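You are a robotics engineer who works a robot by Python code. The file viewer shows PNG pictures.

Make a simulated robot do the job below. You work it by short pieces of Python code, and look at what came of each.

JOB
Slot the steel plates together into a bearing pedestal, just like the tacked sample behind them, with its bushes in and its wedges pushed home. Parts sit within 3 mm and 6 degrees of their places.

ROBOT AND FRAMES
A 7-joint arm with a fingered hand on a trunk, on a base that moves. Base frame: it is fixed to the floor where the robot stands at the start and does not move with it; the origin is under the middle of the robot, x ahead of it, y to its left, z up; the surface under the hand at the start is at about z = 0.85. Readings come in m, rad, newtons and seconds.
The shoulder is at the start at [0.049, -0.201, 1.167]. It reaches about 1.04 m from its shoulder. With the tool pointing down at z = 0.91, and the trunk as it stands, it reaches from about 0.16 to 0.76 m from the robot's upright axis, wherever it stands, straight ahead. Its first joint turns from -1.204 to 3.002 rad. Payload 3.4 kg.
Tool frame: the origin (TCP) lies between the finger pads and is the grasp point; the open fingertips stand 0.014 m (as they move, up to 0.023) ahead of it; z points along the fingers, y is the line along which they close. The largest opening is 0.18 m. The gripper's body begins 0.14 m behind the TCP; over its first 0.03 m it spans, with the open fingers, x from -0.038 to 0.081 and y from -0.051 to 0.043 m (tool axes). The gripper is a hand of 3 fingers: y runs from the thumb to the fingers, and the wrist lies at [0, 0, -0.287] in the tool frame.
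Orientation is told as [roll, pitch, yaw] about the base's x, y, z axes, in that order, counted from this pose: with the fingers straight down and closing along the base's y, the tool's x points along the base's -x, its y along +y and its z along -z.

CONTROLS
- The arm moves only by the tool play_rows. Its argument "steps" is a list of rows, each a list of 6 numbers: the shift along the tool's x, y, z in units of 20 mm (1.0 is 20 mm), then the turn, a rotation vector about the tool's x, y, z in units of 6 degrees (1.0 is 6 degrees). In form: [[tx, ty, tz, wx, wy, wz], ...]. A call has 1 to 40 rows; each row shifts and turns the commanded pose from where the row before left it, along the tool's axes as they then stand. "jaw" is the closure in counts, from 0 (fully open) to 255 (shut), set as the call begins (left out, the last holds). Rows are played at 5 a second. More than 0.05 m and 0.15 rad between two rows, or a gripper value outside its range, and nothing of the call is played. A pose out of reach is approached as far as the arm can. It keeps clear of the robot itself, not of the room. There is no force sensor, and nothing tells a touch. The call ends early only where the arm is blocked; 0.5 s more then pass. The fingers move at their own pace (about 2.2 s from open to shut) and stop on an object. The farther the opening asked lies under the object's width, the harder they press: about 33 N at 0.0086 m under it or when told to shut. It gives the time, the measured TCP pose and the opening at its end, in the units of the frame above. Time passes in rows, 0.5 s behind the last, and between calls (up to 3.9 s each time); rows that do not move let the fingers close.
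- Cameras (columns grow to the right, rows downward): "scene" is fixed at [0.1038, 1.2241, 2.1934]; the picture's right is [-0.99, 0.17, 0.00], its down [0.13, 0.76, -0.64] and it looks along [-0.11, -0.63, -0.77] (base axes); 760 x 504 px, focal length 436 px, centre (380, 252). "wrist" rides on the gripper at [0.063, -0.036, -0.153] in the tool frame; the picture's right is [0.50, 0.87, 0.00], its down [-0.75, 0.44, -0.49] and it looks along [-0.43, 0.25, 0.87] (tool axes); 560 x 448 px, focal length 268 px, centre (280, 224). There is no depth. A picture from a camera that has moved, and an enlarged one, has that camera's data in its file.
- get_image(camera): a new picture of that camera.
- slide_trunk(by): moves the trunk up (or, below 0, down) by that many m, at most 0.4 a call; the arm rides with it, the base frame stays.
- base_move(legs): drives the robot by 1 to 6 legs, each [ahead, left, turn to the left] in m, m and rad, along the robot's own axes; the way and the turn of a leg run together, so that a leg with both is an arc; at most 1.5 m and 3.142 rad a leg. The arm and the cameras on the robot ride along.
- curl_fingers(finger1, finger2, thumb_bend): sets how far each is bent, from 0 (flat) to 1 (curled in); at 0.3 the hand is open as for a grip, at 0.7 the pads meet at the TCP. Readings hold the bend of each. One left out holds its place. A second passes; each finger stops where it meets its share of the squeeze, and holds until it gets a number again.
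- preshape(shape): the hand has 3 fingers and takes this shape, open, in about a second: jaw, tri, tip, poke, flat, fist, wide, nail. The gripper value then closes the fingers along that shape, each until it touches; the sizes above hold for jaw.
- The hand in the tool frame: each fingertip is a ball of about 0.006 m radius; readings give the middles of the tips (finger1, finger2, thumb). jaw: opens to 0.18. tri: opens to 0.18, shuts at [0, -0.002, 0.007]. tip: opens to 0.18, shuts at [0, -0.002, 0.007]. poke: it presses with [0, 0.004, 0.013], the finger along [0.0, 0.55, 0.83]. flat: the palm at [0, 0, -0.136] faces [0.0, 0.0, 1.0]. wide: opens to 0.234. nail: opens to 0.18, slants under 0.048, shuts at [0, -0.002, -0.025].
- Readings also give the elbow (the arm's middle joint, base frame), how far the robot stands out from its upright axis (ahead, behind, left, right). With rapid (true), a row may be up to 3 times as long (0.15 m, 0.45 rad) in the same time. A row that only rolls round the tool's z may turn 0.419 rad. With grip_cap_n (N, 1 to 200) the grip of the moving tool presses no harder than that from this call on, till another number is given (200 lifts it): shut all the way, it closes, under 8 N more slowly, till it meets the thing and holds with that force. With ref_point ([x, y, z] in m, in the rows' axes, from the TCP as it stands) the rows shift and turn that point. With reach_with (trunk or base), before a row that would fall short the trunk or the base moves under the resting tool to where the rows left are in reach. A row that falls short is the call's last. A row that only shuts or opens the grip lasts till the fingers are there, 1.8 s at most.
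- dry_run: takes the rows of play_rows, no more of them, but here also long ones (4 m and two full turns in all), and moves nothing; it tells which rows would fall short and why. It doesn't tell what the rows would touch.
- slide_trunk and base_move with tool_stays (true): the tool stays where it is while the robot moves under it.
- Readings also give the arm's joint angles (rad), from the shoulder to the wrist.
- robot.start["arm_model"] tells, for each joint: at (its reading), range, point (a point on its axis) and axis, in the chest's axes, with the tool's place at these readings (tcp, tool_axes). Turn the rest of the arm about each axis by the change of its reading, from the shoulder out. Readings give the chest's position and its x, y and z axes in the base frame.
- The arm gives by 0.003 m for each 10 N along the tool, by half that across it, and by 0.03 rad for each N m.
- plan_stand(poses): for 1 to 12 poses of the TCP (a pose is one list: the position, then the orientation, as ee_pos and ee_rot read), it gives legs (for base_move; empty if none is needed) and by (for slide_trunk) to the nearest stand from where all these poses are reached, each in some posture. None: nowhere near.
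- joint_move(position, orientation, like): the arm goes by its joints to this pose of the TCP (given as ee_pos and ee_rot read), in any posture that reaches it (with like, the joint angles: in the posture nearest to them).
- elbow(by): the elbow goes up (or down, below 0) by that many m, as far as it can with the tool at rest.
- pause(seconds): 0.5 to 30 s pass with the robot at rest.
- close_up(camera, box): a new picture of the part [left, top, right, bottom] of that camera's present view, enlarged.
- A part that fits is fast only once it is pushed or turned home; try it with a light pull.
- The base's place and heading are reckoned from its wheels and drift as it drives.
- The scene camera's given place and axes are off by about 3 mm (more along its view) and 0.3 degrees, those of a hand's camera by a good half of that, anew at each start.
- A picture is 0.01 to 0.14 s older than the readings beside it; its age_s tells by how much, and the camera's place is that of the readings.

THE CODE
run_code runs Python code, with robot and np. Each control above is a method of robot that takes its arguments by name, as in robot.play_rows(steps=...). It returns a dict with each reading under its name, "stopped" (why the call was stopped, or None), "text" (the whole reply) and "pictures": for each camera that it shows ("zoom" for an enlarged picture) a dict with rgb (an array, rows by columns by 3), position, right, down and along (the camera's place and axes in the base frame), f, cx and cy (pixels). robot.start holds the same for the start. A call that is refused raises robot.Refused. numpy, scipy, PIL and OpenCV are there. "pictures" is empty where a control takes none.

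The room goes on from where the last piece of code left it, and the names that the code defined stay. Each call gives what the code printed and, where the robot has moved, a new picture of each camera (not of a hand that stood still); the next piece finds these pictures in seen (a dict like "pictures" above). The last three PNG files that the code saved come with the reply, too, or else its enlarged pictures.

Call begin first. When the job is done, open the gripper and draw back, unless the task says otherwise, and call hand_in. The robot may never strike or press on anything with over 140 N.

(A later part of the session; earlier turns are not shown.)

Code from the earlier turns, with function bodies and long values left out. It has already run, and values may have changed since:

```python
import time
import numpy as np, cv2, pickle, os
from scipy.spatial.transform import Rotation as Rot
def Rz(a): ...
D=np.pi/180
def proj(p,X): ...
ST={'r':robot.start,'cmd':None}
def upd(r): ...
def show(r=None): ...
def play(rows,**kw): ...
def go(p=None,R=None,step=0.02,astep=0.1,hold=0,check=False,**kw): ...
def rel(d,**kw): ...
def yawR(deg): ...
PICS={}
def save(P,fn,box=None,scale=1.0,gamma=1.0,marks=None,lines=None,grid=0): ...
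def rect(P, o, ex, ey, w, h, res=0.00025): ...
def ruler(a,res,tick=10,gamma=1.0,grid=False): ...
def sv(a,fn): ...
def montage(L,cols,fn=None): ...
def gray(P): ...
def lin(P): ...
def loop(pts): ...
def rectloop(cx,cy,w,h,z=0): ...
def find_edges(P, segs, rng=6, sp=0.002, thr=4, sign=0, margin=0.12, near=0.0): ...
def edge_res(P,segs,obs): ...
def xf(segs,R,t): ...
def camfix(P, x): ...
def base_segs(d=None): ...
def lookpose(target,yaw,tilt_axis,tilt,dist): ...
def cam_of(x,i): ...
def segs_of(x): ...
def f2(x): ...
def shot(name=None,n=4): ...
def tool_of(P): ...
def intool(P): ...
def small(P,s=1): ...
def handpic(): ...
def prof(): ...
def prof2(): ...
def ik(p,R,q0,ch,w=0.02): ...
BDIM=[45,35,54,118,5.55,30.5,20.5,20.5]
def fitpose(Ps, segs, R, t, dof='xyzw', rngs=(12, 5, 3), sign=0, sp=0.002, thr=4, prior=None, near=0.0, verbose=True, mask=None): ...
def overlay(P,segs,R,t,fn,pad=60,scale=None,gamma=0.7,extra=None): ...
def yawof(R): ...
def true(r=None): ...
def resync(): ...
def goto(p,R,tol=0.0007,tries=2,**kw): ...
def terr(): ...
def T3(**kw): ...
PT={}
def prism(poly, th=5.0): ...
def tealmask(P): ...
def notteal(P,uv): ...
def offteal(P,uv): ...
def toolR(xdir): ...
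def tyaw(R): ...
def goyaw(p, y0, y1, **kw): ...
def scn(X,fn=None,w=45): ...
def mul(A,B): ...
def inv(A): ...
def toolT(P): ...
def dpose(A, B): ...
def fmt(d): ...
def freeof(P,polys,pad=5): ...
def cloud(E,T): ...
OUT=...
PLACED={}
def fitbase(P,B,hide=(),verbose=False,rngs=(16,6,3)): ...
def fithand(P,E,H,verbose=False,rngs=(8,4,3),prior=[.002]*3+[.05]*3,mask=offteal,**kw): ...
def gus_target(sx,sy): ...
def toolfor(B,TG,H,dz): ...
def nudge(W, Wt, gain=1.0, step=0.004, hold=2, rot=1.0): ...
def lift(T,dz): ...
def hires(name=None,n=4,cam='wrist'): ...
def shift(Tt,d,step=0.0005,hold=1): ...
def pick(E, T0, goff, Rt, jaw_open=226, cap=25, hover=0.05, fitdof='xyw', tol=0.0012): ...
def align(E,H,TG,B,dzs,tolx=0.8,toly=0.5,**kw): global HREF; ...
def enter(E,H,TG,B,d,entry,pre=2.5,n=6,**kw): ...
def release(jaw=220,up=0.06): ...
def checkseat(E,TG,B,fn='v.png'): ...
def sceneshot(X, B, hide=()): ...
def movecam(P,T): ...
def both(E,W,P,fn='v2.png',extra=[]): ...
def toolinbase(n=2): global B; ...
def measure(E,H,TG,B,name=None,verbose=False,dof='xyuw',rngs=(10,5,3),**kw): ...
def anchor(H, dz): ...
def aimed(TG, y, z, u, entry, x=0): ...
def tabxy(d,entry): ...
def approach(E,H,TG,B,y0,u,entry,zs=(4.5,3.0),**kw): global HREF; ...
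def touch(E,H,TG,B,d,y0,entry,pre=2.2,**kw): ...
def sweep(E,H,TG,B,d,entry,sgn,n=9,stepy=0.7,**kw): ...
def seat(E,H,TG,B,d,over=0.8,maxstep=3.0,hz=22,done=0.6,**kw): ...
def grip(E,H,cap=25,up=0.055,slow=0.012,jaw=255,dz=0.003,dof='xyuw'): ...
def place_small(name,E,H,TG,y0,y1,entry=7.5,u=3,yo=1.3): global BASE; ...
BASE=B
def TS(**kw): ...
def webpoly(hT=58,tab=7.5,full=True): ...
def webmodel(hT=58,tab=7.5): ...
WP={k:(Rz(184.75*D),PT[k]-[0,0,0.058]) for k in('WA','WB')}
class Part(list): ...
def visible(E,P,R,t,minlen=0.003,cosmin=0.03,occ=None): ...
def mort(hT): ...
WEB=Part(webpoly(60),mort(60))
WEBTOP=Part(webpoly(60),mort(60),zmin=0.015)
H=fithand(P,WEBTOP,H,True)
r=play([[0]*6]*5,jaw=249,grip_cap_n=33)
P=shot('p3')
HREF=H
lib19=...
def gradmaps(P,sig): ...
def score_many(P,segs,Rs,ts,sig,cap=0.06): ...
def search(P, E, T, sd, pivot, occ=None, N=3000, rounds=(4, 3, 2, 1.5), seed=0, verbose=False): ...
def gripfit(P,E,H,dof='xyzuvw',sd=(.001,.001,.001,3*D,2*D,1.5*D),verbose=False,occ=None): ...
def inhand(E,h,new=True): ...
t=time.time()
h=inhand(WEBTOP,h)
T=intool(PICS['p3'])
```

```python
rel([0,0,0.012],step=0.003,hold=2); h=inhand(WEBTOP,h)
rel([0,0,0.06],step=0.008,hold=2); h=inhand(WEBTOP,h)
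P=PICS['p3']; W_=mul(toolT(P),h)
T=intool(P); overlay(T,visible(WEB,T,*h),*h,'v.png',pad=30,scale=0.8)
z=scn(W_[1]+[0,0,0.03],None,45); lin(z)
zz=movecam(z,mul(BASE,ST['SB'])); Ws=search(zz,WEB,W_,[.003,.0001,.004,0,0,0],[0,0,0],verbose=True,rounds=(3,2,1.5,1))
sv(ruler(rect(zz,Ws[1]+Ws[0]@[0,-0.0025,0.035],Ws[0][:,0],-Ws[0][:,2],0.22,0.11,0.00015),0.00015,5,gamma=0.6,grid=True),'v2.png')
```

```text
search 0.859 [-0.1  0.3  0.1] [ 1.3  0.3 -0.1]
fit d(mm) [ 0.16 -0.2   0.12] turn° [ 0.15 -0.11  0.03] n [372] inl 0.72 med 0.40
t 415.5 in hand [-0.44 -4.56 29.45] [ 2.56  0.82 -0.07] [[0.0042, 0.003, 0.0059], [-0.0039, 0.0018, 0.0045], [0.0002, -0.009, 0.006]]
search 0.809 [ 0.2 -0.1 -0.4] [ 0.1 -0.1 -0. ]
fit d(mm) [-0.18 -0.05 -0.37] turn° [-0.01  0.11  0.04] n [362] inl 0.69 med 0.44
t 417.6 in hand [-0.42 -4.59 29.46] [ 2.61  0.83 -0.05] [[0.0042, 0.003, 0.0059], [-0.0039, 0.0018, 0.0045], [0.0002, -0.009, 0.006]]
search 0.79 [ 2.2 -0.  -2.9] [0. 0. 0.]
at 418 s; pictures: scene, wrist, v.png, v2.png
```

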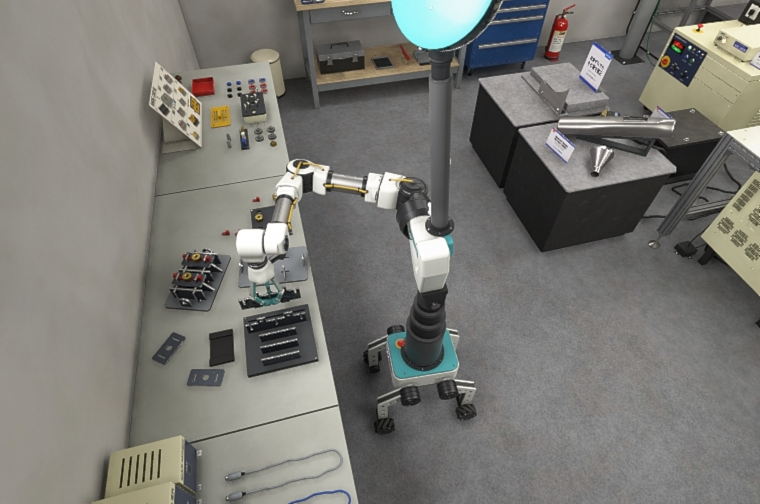

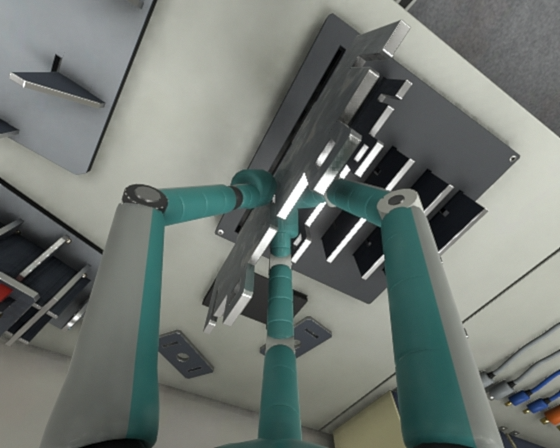

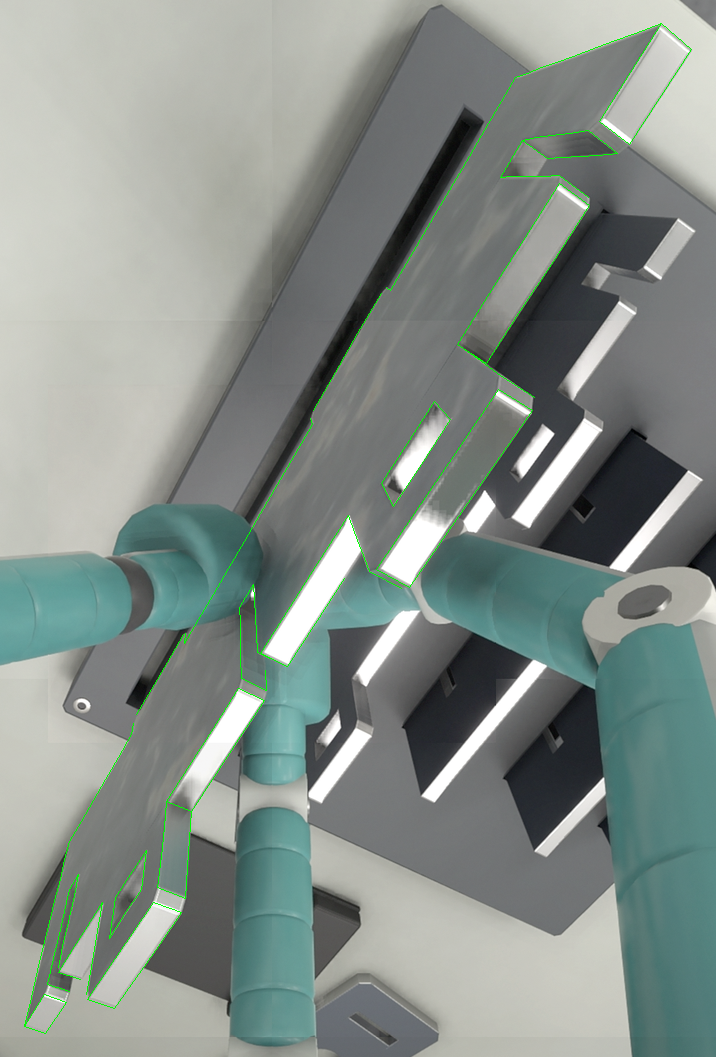

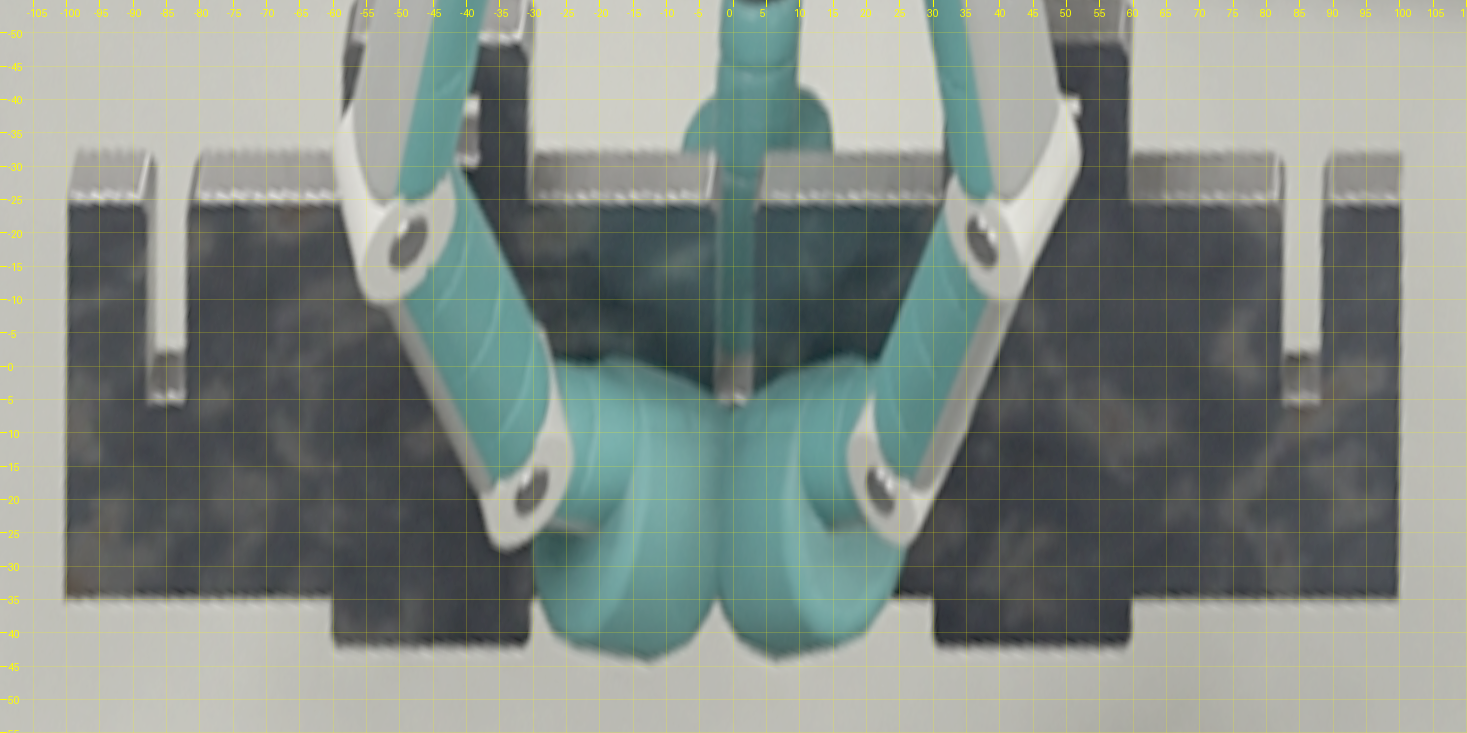

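```python
lib20 = r'''
def chroma(P):
    if 'C' not in P:
        a=cv2.GaussianBlur(P['rgb'].astype(np.float32),(0,0),1.2); P['C']=(a[...,2]-a[...,1])/(a.mean(2)+15)*600
    tealmask(P); Q=dict(P); Q['l']=P['C']; return Q
def cut(segs,L=0.012):
    out=[]
    for a,b in segs:
        n=max(1,int(round(np.linalg.norm(b-a)/L))); out+=[(a+(b-a)*i/n,a+(b-a)*(i+1)/n) for i in range(n)]
    return out
def unhid(segs,P,T,occ):
    if not segs: return segs
    X=np.array([[a+(b-a)*f for f in(0,.25,.5,.75,1)] for a,b in segs]).reshape(-1,3)@T[0].T+T[1]; hid=np.zeros(len(X),bool)
    for O,(Ro,to) in occ:
        for dx in ([0,0,0],[.0015,0,0],[-.0015,0,0],[0,.0015,0],[0,-.0015,0]): hid|=O.blocks((X+dx-to)@Ro,Ro.T@(np.array(P['position'])-to))
    return [s for s,h in zip(segs,hid.reshape(-1,5).any(1)) if not h]
def outline(P,B):
    c=B[0].T@(np.array(P['position'])-B[1]); out=[]
    for a,b in OUT:
        d=b-a; n=np.array([d[1],-d[0],0])/np.linalg.norm(d)
        if (c-a)@n<-0.003: out.append((a,b))
    return cut(out)
def fitbase(P,B,hide=(),verbose=False,rngs=(16,6,3),held=None,slots=True):
    occ=[(E,mul(B,T)) for E,T in PLACED.values()]+([held] if held else [])
    mk=freeof(P,list(hide),pad=8)
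    used=[T[1] for E,T in PLACED.values()]
    def isfree(a,b):
        m=(a+b)/2
        if abs(abs(m[1])-.035)<.004 and abs(m[0])<.07: return not any(abs(u[1]-m[1])<.005 and abs(u[0])<.001 for u in used)
        return not any(np.linalg.norm(u[:2]-m[:2])<.012 for u in used)
    s1=unhid(cut([s for s in base_segs(BDIM) if isfree(*s)]),P,B,occ) if slots else []
    s2=unhid(outline(P,B),P,B,occ)
    Ps=[p for p,s in((P,s1),(chroma(P),s2)) if s]; Ss=[s for s in(s1,s2) if s]; Sn=[[sg]*len(s) for sg,s in((-1,s1),(1,s2)) if s]
    B=fitpose(Ps,Ss,*B,'xyw',rngs=rngs[:2],sign=Sn,mask=mk,verbose=False,prior=[.003]*3+[.004]*3,sp=0.003)
    return fitpose(Ps,Ss,*B,'xyzuvw',rngs=(6,4),sign=Sn,mask=mk,verbose=verbose,prior=[.002]*3+[.001]*3,sp=0.003)
def measure(E,H,TG,B,name=None,verbose=False,dof='xyzuvw',sd=(.0006,.0008,.0006,1.5*D,1*D,.7*D),**kw):
    P=shot(name); ST['TT']=toolT(P); occ=[(O,mul(inv(ST['TT']),mul(B,T))) for O,T in PLACED.values()]
    H=gripfit(P,E,H,dof,sd,verbose,occ=occ)
    W=mul(ST['TT'],H); B=fitbase(P,B,[],verbose,held=(E,W))
    d=dpose(W,mul(B,TG)); print('part-seat',fmt(d),'| in hand',np.round(H[1]*1000,2),np.round(Rot.from_matrix(HREF[0].T@H[0]).as_rotvec()/D,2))
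    return P,H,W,B,d
'''
open('lib20.py','w').write(lib20); exec(lib20)
for n in('c1','c2'):
    b0=PICS[n]['B']; print(n,fmt(dpose(fitbase(PICS[n],b0,slots=False,verbose=True),b0)),fmt(dpose(fitbase(PICS[n],b0),b0)))
H=h; HREF=H
TG=(Rz(np.pi),np.array([0,-0.035,0]))
resync(); p,R=toolfor(BASE,aimed(TG,-5,7,0,7),H,0.075); print(p,ST['cmd'][0])
go(p,R,step=0.012,astep=0.03,hold=2,check=True); show()
P,H,W_,B,d=measure(WEB,H,TG,BASE,'i1',True)
nudge(W_,mul(B,aimed(TG,-4.5,62,0,7)),step=0.008)
P,H,W_,B,d=measure(WEB,H,TG,B,'i1',True)
overlay(P,visible(WEB,P,*W_),*W_,'v.png',pad=200,scale=0.7,extra=[proj(P,np.array(s)) for s in xf(base_segs(BDIM)+OUT,*B)])
```

```text
fit d(mm) [0.11 0.02 0.16] turn° [-0.04  0.11 -0.01] n [192] inl 0.99 med 0.08
c1 mm [0.06 0.07 0.16] deg [-0.04  0.11 -0.01] mm [0.03 0.06 0.16] deg [-0.04  0.09 -0.01]
fit d(mm) [ 0.04  0.02 -0.15] turn° [-0.02  0.05  0.01] n [196] inl 1.00 med 0.13
c2 mm [ 0.04 -0.07 -0.15] deg [-0.02  0.05  0.  ] mm [ 0.02 -0.01 -0.09] deg [-0.16  0.06 -0.  ]
[0.3256 0.0958 0.9686] [0.3191 0.3607 0.971 ]
t 422.6 pos [0.3258 0.0966 0.9688] rpy° [ 2.29  0.57 -1.83] w 0.0084 q [ 1.75  0.94 -1.41  1.91  1.71 -1.74 -0.56]  
search 0.852 [-0.  -0.2 -0.3] [-0.1 -0.   0.1]
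fit d(mm) [ 0.03 -0.22 -0.2 ] turn° [ 0.13 -0.04  0.04] n [464] inl 0.84 med 0.32
fit d(mm) [ 0.01  0.07 -0.22] turn° [-0.09  0.06  0.03] n [20, 149] inl 0.99 med 0.14
part-seat mm [ 0.15 -6.18 81.3 ] deg [0.32 0.02 0.28] | in hand [-0.43 -4.58 29.58] [ 0.06 -0.04  0.15]
search 0.865 [-0.1 -0.1 -0.2] [-0.2 -0.  -0.1]
fit d(mm) [ 0.09 -0.19 -0.21] turn° [ 0.16 -0.    0.04] n [461] inl 0.83 med 0.32
fit d(mm) [ 0.   -0.06  0.33] turn° [-0.03  0.   -0.01] n [38, 149] inl 0.99 med 0.13
part-seat mm [ 0.05 -3.88 62.33] deg [-0.27 -0.03 -0.2 ] | in hand [-0.44 -4.58 29.57] [ 0.05 -0.06  0.13]
at 424 s; pictures: scene, wrist, v.png
```

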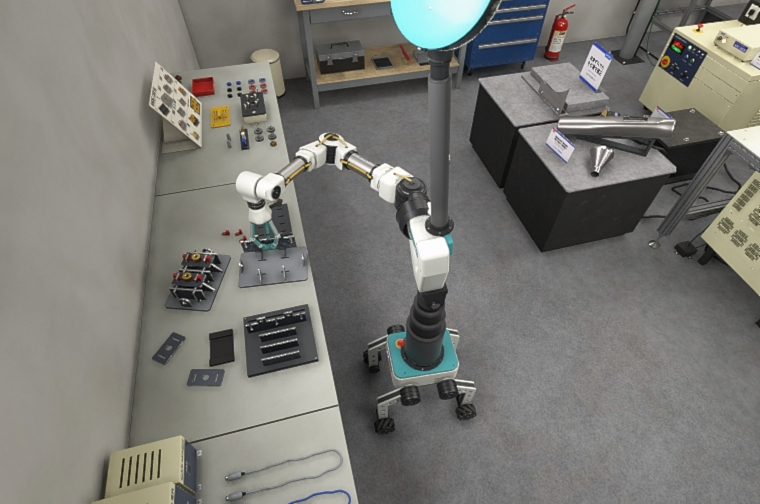

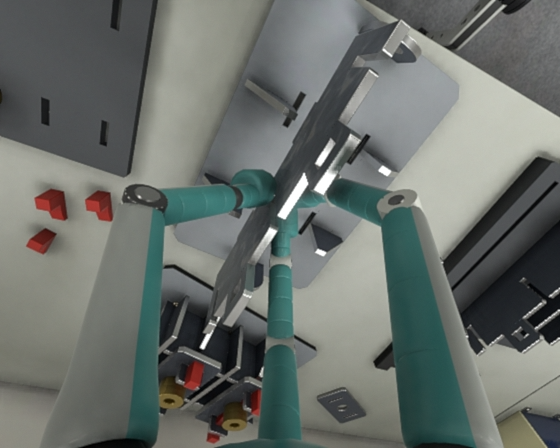

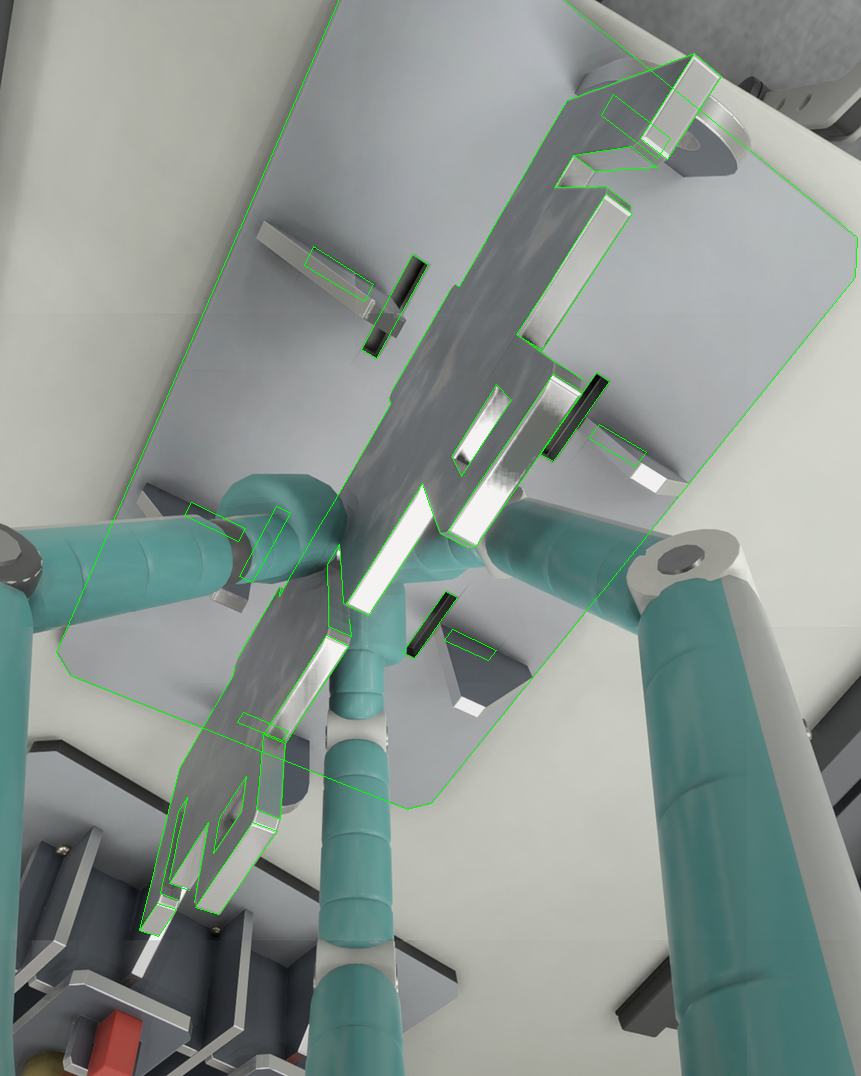

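```python
for z,y,u in((32,-4.5,0),(13,-3.5,-0.7),(10,-2,-0.7)):
    A=mul(B,aimed(TG,y,z,u,7)); e=dpose(W_,A)
    nudge(W_,A,step=0.005,rot=1.0 if np.abs(e[1]).max()>0.15 else 0)
    P,H,W_,B,d=measure(WEB,H,TG,B,'i2')
def touch(E,H,TG,B,d,y0,entry,pre=2.0,n=9,inz=3,**kw):
    Tt=mul(B,TG); zc=d[0][2]; zs=[zc]
    for i in range(n):
        xy=tabxy(d,entry); free=(zc-d[0][2])>-0.9 or d[0][2]>entry+1
        ex=-0.5*xy[0] if abs(xy[0])>0.5 and free else 0; ey=0.5*(y0-xy[1]) if abs(y0-xy[1])>0.9 and free and d[0][2]>entry+1.0 else 0
        shift(Tt,[ex,ey,-1.2],step=0.001,hold=2); zc-=1.2
        P,H,W,B,d=measure(E,H,TG,B,'i3',**kw); zs.append(d[0][2])
        if d[0][2]<entry-inz: return 'in',P,H,W,B,d
        if d[0][2]>entry+0.7: zc=d[0][2]
        if d[0][2]-zc>pre and zs[-2]-zs[-1]<0.6: return 'rim',P,H,W,B,d
    return '?',P,H,W,B,d
st,P,H,W_,B,d=touch(WEB,H,TG,B,d,-1.5,7,pre=1.5); print(st)
overlay(P,visible(WEB,P,*W_),*W_,'v.png',pad=60,scale=0.8)
```

```text
part-seat mm [ 0.99 -4.73 31.96] deg [ 0.1  -0.19  0.35] | in hand [-0.43 -4.58 29.6 ] [ 0.07 -0.07  0.2 ]
part-seat mm [ 0.27 -3.4  11.58] deg [-0.94  0.24 -0.14] | in hand [-0.41 -4.61 29.6 ] [ 0.09 -0.08  0.18]
part-seat mm [-1.   -2.9  10.31] deg [-0.56  0.1  -0.13] | in hand [-0.41 -4.62 29.6 ] [ 0.1  -0.07  0.19]
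part-seat mm [-0.3  -2.2  10.08] deg [-0.52  0.12 -0.13] | in hand [-0.41 -4.62 29.6 ] [ 0.1  -0.08  0.19]
part-seat mm [-0.77 -0.99  8.1 ] deg [-0.48  0.13 -0.14] | in hand [-0.41 -4.61 29.62] [ 0.15 -0.07  0.19]
part-seat mm [-0.12 -1.08  6.92] deg [-0.19  0.1  -0.1 ] | in hand [-0.42 -4.74 29.53] [ 0.46 -0.09  0.22]
part-seat mm [ 0.03 -0.39  5.13] deg [ 0.31 -0.25 -0.  ] | in hand [-0.26 -5.15 29.47] [ 0.89 -0.41  0.34]
part-seat mm [ 0.16 -0.48  5.  ] deg [ 0.94 -0.03  0.01] | in hand [-0.37 -5.81 29.42] [ 1.47 -0.24  0.34]
part-seat mm [ 0.24 -0.47  4.97] deg [ 1.01  0.04 -0.  ] | in hand [-0.4  -5.93 29.39] [ 1.55 -0.16  0.32]
rim
at 433 s; pictures: scene, wrist, v.png
```

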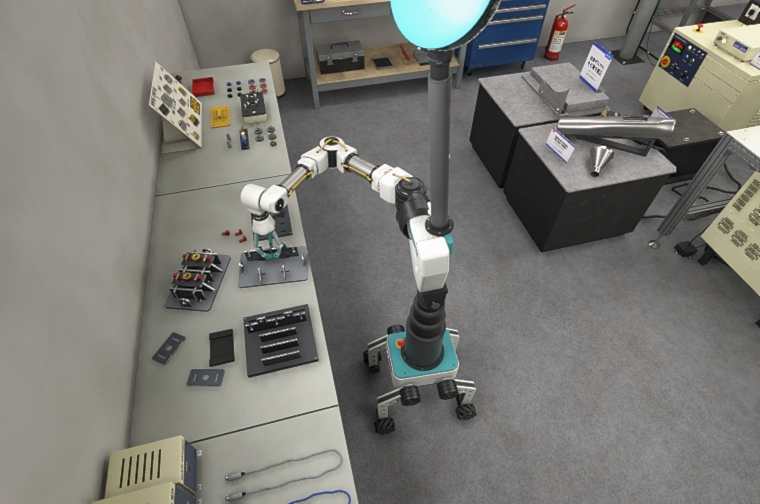

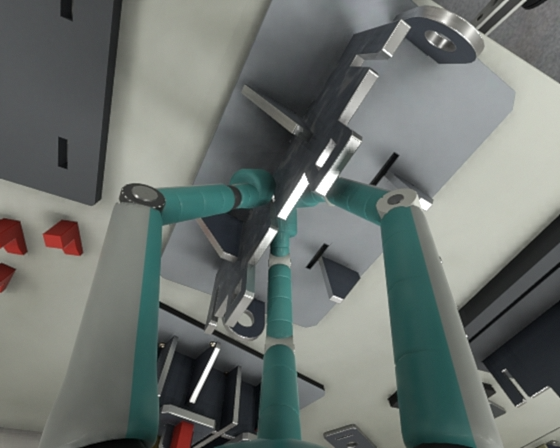

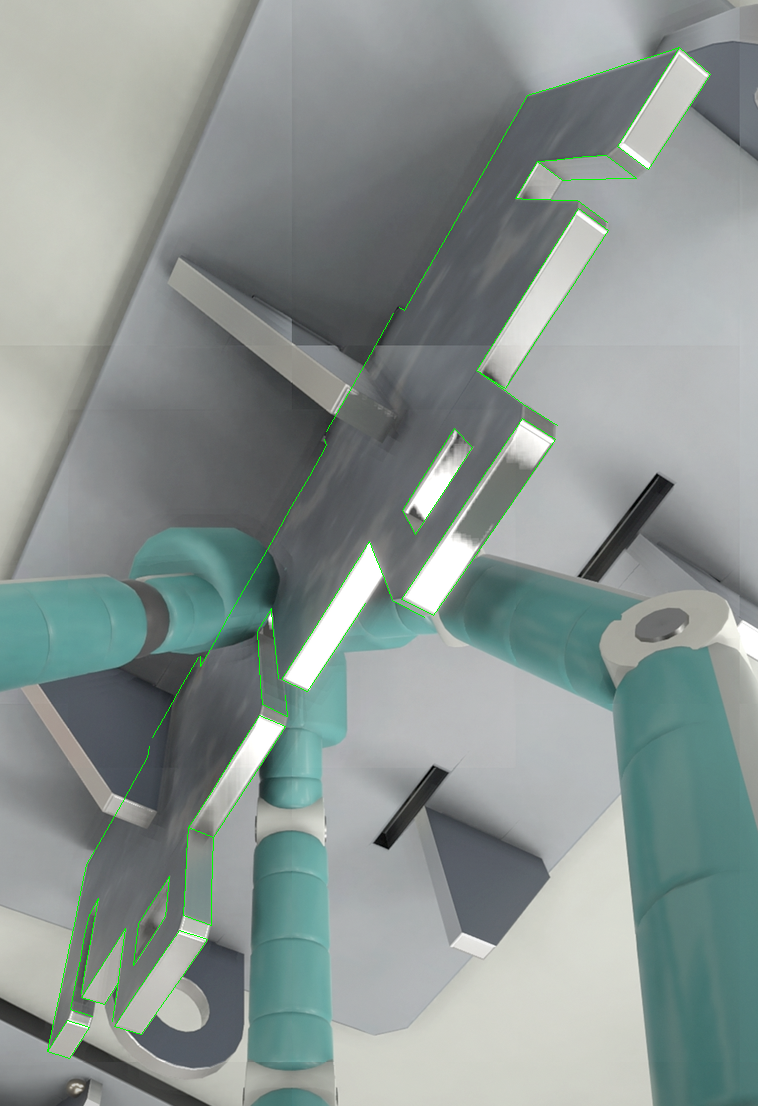

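```python
ok,P,H,W_,B,d=sweep(WEB,H,TG,B,d,7,+1,n=6,stepy=0.6); print(ok)
overlay(P,visible(WEB,P,*W_),*W_,'v.png',pad=60,scale=0.6)
```

```text
part-seat mm [ 0.24 -0.42  3.77] deg [0.68 0.15 0.01] | in hand [-0.44 -5.81 29.41] [ 1.29 -0.02  0.32]
True
at 434 s; pictures: scene, wrist, v.png
```

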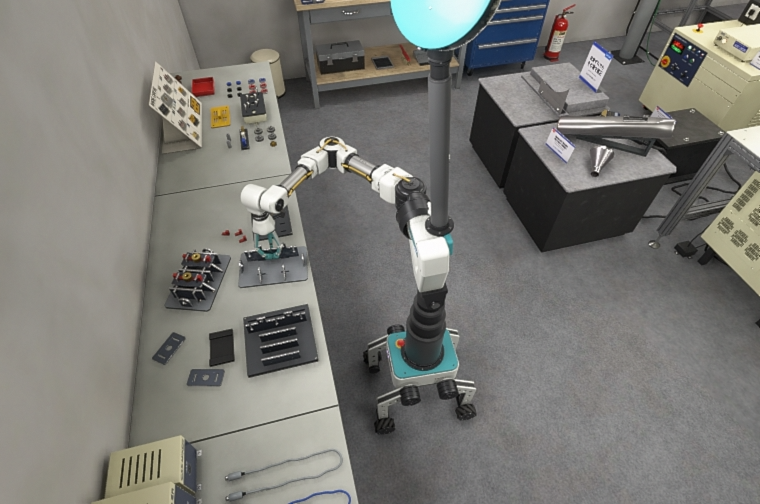

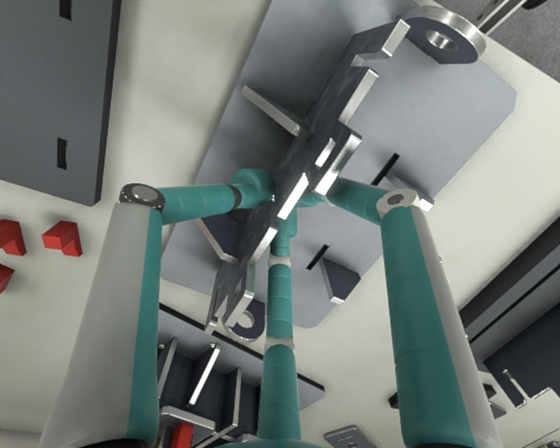

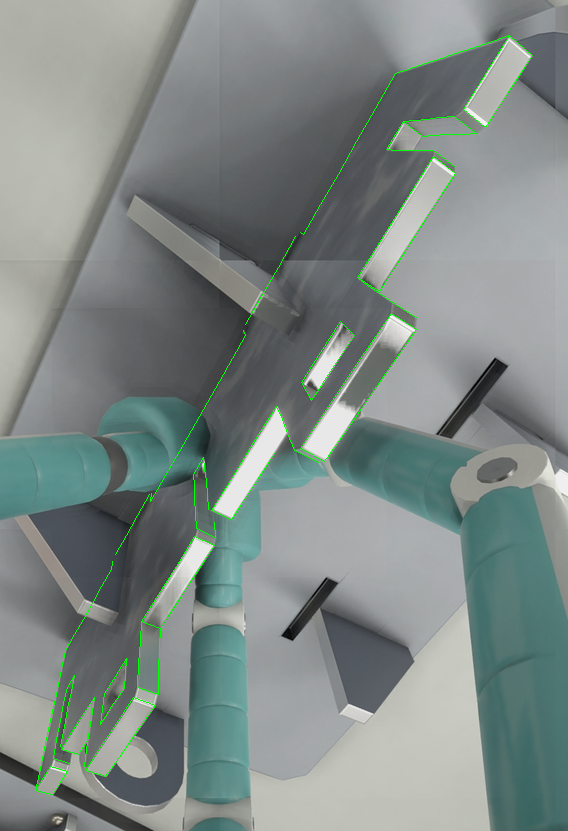

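```python
def seat(E,H,TG,B,d,over=0.8,maxstep=2.5,done=0.5,maxlag=3,stop=None,**kw):
    lag=0
    for i in range(25):
        Tt=mul(B,TG); z0=d[0][2]; s=maxstep if z0>maxstep+1 else max(z0,0)+over
        dr=dpose(mul(ST['TT'],HREF),Tt)[0]
        shift(Tt,[-0.5*dr[0],-0.5*dr[1],-s],step=0.001,hold=2)
        P,H,W,B,d=measure(E,H,TG,B,'i4',**kw)
        lag=max(0,lag+s-(z0-d[0][2]))
        if d[0][2]<done: return True,P,H,W,B,d
        if lag>maxlag: print('stuck'); break
    return False,P,H,W,B,d
ok,P,H,W_,B,d=seat(WEB,H,TG,B,d); print(ok)
def checkseat(E,TG,B,fn='v.png',key=None):
    P=shot('i5'); B=fitbase(P,B,verbose=True); Tt=mul(B,TG); occ=[(O,mul(B,T)) for O,T in PLACED.values() if T is not TG]
    W=search(P,E,Tt,[.0005,.0005,.0008,1.5*D,.3*D,.3*D],[0,0,0],occ=occ)
    W=fitpose(P,visible(E,P,*W,occ=occ),*W,'xyzuvw',rngs=(4,3),mask=offteal,prior=[.002]*3+[.05]*3)
    print('seated',fmt(dpose(W,Tt))); overlay(P,visible(E,P,*Tt,occ=occ),*Tt,fn,pad=100,scale=None); return B
if ok:
    play([[0]*6]*4,jaw=224); rel([0,0,0.02],step=0.005); rel([0,0,0.07],step=0.01,hold=2)
    PLACED['WA']=(WEB,TG); BASE=checkseat(WEB,TG,B)
```

```text
part-seat mm [-0.32  0.21  0.57] deg [-0.02  0.05 -0.01] | in hand [-0.37 -5.48 29.46] [ 0.66 -0.15  0.31]
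part-seat mm [0.16 0.22 0.37] deg [-0.18  0.14  0.01] | in hand [-0.46 -5.33 29.52] [ 0.5  -0.05  0.3 ]
True
fit d(mm) [-0.01  0.04 -0.18] turn° [ 0.01 -0.    0.01] n [41, 152] inl 0.99 med 0.15
fit d(mm) [ 0.04 -0.54 -0.31] turn° [0.5  0.04 0.04] n [410] inl 0.82 med 0.45
seated mm [ 0.26  0.09 -0.46] deg [ 0.    0.08 -0.02]
at 441 s; pictures: scene, wrist, v.png
```

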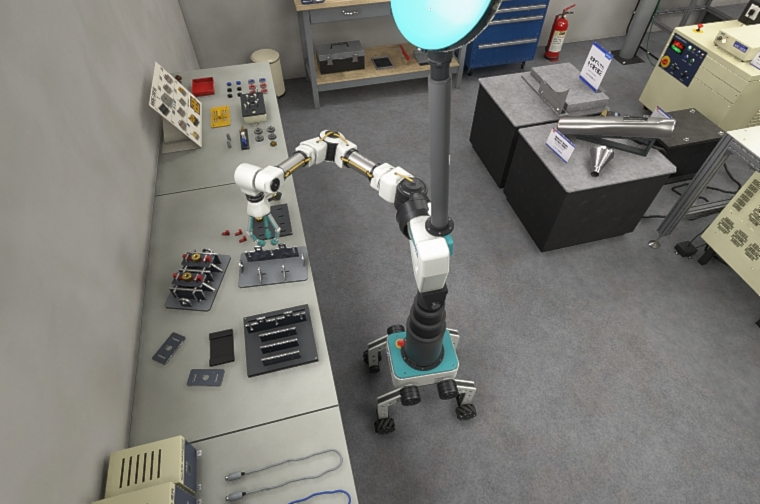

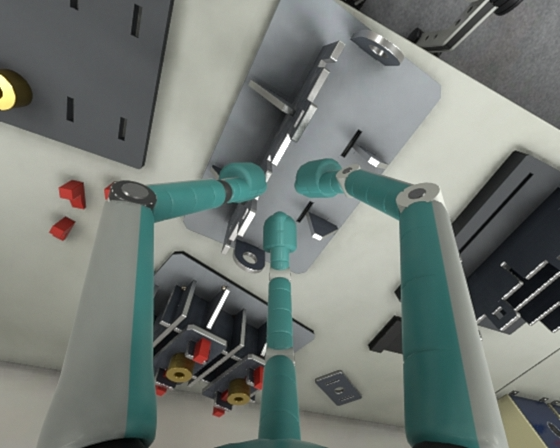

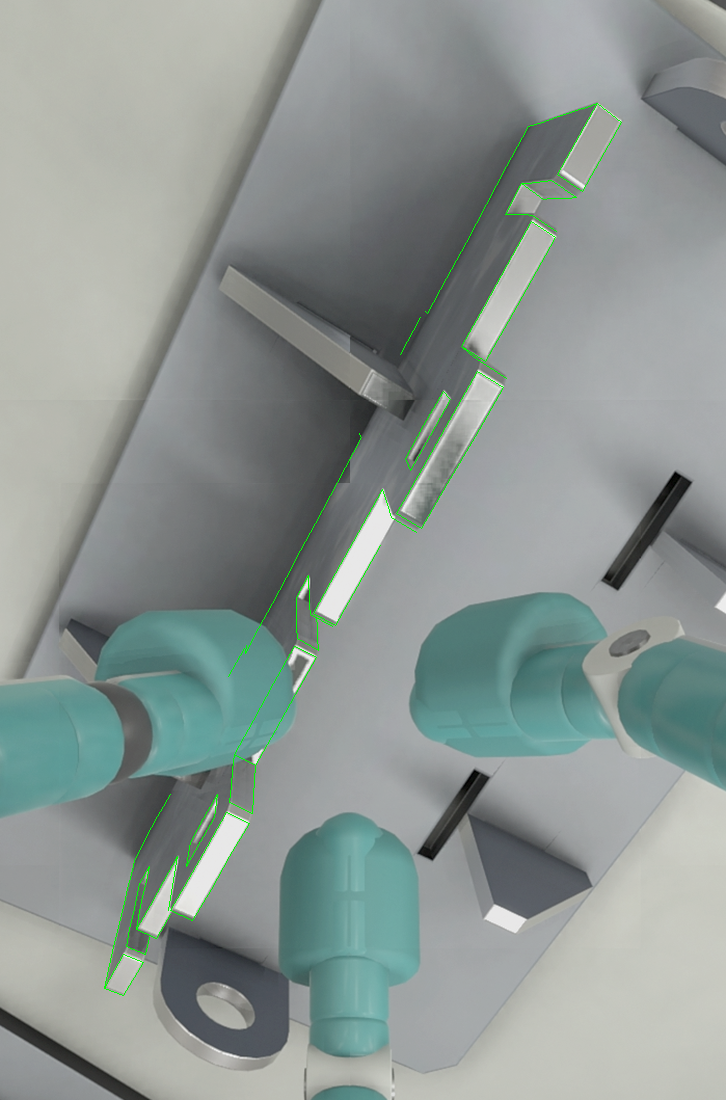

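```python
def grip2(E,H,lift1=0.024,lift2=0.06,cap=60):
    global HREF
    HREF=H
    r=play([[0]*6]*5,jaw=255,grip_cap_n=cap); print('tips',r['fingertips'],r['grip_width'])
    rel([0,0,0.006],step=0.002,hold=1); h=inhand(E,H)
    rel([0,0,lift1-0.006],step=0.003,hold=2); h=inhand(E,h)
    if np.abs(Rot.from_matrix(H[0].T@h[0]).as_rotvec()).max()>8*D: raise RuntimeError('turned')
    rel([0,0,lift2],step=0.008,hold=2); h=inhand(E,h)
    T=intool(PICS['p3']); overlay(T,visible(E,T,*h),*h,'v.png',pad=30,scale=0.6); HREF=h
    return h
rel([0,0,0.02])
T0=(WP['WB'][0],PT['WB']+[-0.0005,0,0.002-0.060]); Rt=toolR(T0[0][:,0])
go(T0[1]+[0,0,0.135],Rt,check=True)
H=pick(WEBTOP,T0,[0,-0.0025,0.029],Rt,hover=0.075,fitdof='xyzw')
H=grip2(WEBTOP,H)
```

```text
fit d(mm) [1.46 0.82 0.11] turn° [0.   0.   0.03] n [386] inl 0.76 med 0.41
in tool, off by [-0.2 -3.3 -0. ]
in tool, off by [0.1 0.  0.4]
tips [[0.0014, 0.0029, 0.0073], [-0.0042, 0.0044, 0.0066], [0.0002, -0.0066, 0.0056]] 0.0054
search 0.88 [-0.1 -1.2  1. ] [ 1.8 -0.3 -0.1]
fit d(mm) [ 0.01 -0.2  -0.34] turn° [0.11 0.   0.  ] n [374] inl 0.85 med 0.30
t 454.2 in hand [ 0.1  -2.23 28.08] [ 1.92 -0.34 -0.05] [[0.0014, 0.0029, 0.0073], [-0.0042, 0.0044, 0.0066], [0.0002, -0.0066, 0.0056]]
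search 0.876 [-0.1 -0.1 -0.4] [ 2.1  0.5 -2.4]
fit d(mm) [ 0.05 -0.13 -0.27] turn° [ 0.11 -0.03  0.04] n [364] inl 0.85 med 0.28
t 456.5 in hand [-0.18 -3.1  28.19] [ 4.12  0.21 -2.41] [[0.0014, 0.0029, 0.0073], [-0.0042, 0.0044, 0.0066], [0.0002, -0.0066, 0.0056]]
search 0.83 [ 0.1  0.  -0.1] [ 0.2 -0.2 -0.2]
fit d(mm) [-0.17  0.12 -0.11] turn° [-0.08  0.15  0.09] n [358] inl 0.84 med 0.31
t 458.8 in hand [-0.13 -3.1  28.21] [ 4.24  0.12 -2.53] [[0.0014, 0.0029, 0.0073], [-0.0042, 0.0044, 0.0066], [0.0002, -0.0066, 0.0056]]
at 459 s; pictures: scene, wrist, v.png
```

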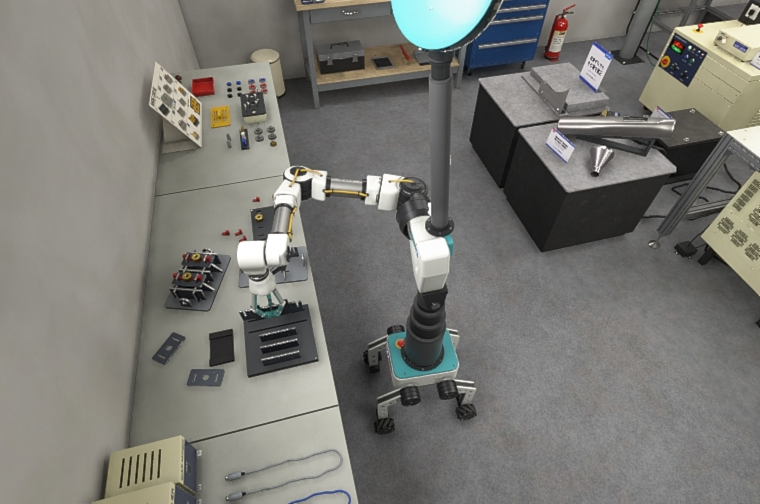

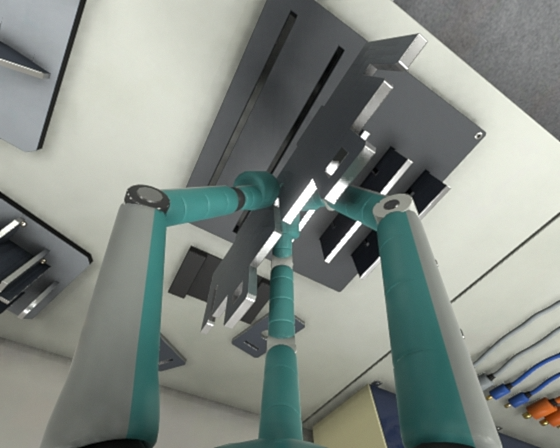

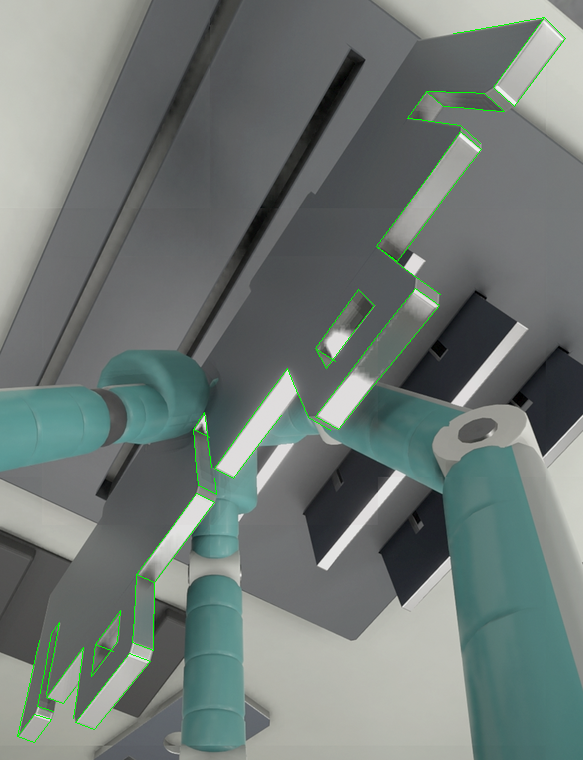

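```python
TG=(Rz(np.pi),np.array([0,0.035,0]))
resync(); p,R=toolfor(BASE,aimed(TG,5,7,0,7),H,0.078); print(p,ST['cmd'][0])
go(p,R,step=0.012,astep=0.03,hold=2,check=True); show()
P,H,W_,B,d=measure(WEB,H,TG,BASE,'i1',True)
nudge(W_,mul(B,aimed(TG,4.5,62,0,7)),step=0.008)
P,H,W_,B,d=measure(WEB,H,TG,B,'i1',True)
if abs(d[0][1]-4.5)<1.8 and abs(d[1]).max()<0.7:
  for z,y,u in((32,4.5,0),(13,3.0,0.7),(10,1.5,0.7)):
    A=mul(B,aimed(TG,y,z,u,7)); e=dpose(W_,A)
    nudge(W_,A,step=0.005,rot=1.0 if np.abs(e[1]).max()>0.15 else 0)
    P,H,W_,B,d=measure(WEB,H,TG,B,'i2')
overlay(P,visible(WEB,P,*W_),*W_,'v.png',pad=200,scale=0.6,extra=[proj(P,np.array(s)) for s in xf(base_segs(BDIM)+OUT,*B)])
```

```text
[0.328  0.1531 0.9711] [0.3155 0.4065 0.9695]
t 463.7 pos [0.328  0.1533 0.9701] rpy° [4.18 0.57 1.03] w 0.0053 q [ 1.75  0.85 -1.41  1.91  1.74 -1.71 -0.52]  
search 0.901 [-0.2 -0.2  0. ] [ 0.   0.1 -0.5]
fit d(mm) [ 0.2  -0.14  0.08] turn° [ 0.09 -0.17 -0.01] n [479] inl 0.92 med 0.22
fit d(mm) [-0.1  -0.14 -0.68] turn° [ 0.   -0.   -0.02] n [22, 74] inl 0.99 med 0.11
part-seat mm [ 0.32  4.45 83.72] deg [ 0.22 -0.61 -0.25] | in hand [-0.13 -3.09 28.27] [ 0.11 -0.12 -0.5 ]
search 0.89 [-0.1 -0.1 -0.1] [ 0.1  0.3 -0.1]
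fit d(mm) [ 0.1  -0.04 -0.14] turn° [-0.11 -0.06  0.01] n [478] inl 0.90 med 0.20
fit d(mm) [-0.03 -0.04 -0.23] turn° [ 0.   -0.   -0.01] n [22, 72] inl 0.99 med 0.13
part-seat mm [-0.84  4.54 63.86] deg [-0.25  0.55 -0.32] | in hand [-0.24 -3.1  28.27] [ 0.11  0.16 -0.57]
part-seat mm [ 0.04  5.7  31.49] deg [ 0.16 -0.42  0.04] | in hand [-0.16 -3.12 28.3 ] [ 0.18 -0.08 -0.66]
part-seat mm [ 0.9   2.64 12.51] deg [0.7  0.12 0.03] | in hand [-0.23 -3.14 28.31] [ 0.24  0.12 -0.67]
part-seat mm [ 0.35  1.27 11.25] deg [0.78 0.09 0.01] | in hand [-0.23 -3.14 28.31] [ 0.24  0.12 -0.67]
at 469 s; pictures: scene, wrist, v.png
```

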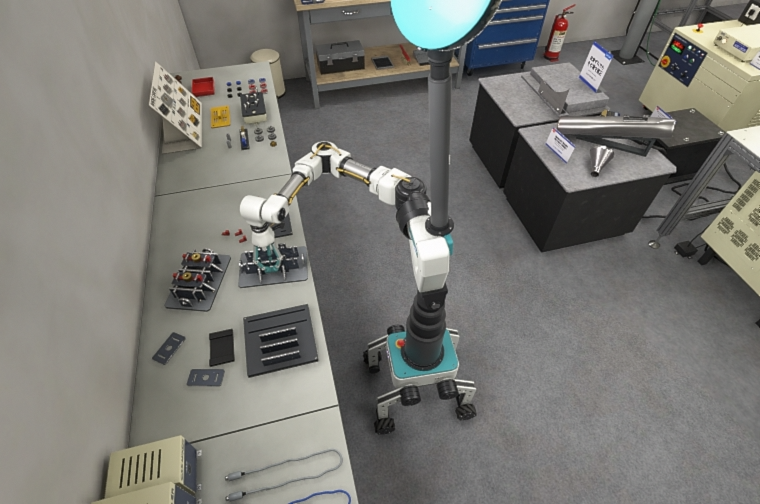

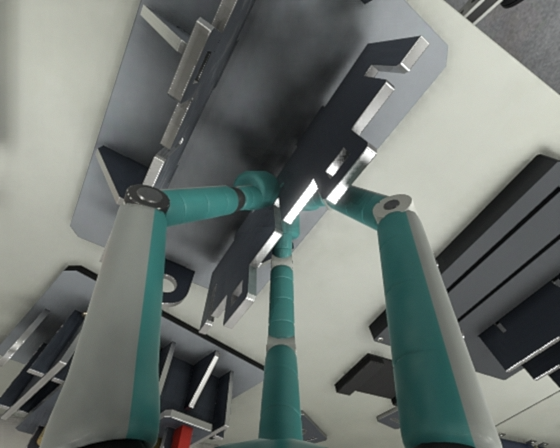

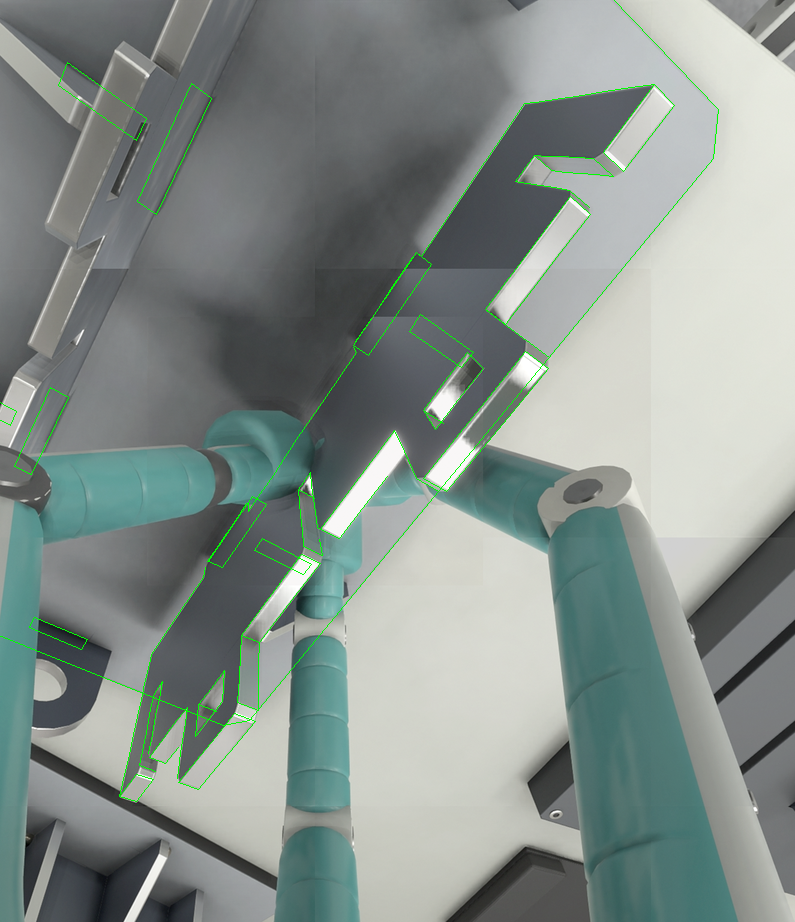

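```python
HREF=H
st,P,H,W_,B,d=touch(WEB,H,TG,B,d,0.8,7,pre=1.5); print(st); ok=st=='in'
if st=='rim':
    ok,P,H,W_,B,d=sweep(WEB,H,TG,B,d,7,-np.sign(tabxy(d,7)[1]),n=6,stepy=0.6); print(ok)
if ok: ok,P,H,W_,B,d=seat(WEB,H,TG,B,d); print(ok)
if ok:
    play([[0]*6]*4,jaw=224); rel([0,0,0.02],step=0.005); rel([0,0,0.07],step=0.01,hold=2)
    PLACED['WB']=(WEB,TG); BASE=checkseat(WEB,TG,B)
else: overlay(P,visible(WEB,P,*W_),*W_,'v.png',pad=60,scale=0.6)
```

```text
part-seat mm [ 0.02  1.12 10.1 ] deg [ 0.82  0.13 -0.  ] | in hand [-0.23 -3.14 28.32] [-0.    0.01 -0.  ]
part-seat mm [-0.49  0.97  7.93] deg [0.79 0.13 0.01] | in hand [-0.23 -3.14 28.32] [-0.    0.02 -0.01]
part-seat mm [0.25 1.8  7.23] deg [ 0.74  0.02 -0.02] | in hand [-0.17 -3.13 28.28] [ 0.04 -0.11 -0.01]
part-seat mm [0.32 1.44 7.18] deg [ 1.14  0.02 -0.03] | in hand [-0.24 -3.21 28.11] [ 0.4  -0.14 -0.04]
rim
part-seat mm [0.43 1.43 7.18] deg [ 1.15  0.02 -0.05] | in hand [-0.26 -3.19 28.09] [ 0.39 -0.12 -0.05]
part-seat mm [0.6  0.6  6.68] deg [ 1.8   0.51 -0.44] | in hand [-0.46 -3.43 28.12] [ 1.    0.39 -0.45]
part-seat mm [ 0.4  -0.61  5.82] deg [ 1.07 -0.06 -0.09] | in hand [-0.18 -3.2  28.3 ] [ 0.18 -0.13 -0.1 ]
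True
part-seat mm [ 0.26 -0.51  3.96] deg [1.25 0.1  0.01] | in hand [-0.25 -3.31 28.31] [ 0.42 -0.01 -0.01]
part-seat mm [-0.05  0.03  1.79] deg [1.3  0.06 0.01] | in hand [-0.22 -3.17 28.35] [ 0.41 -0.03 -0.03]
part-seat mm [-0.31  0.08  0.03] deg [ 0.72  0.   -0.01] | in hand [-0.29 -2.88 28.06] [-0.   -0.19 -0.04]
True
fit d(mm) [-0.14 -0.02 -0.41] turn° [-0.01  0.   -0.05] n [130] inl 1.00 med 0.12
fit d(mm) [ 0.21 -0.57 -0.22] turn° [ 0.5   0.15 -0.02] n [407] inl 0.78 med 0.34
seated mm [-0.27  0.12 -0.28] deg [ 0.02 -0.   -0.02]
at 483 s; pictures: scene, wrist, v.png
```

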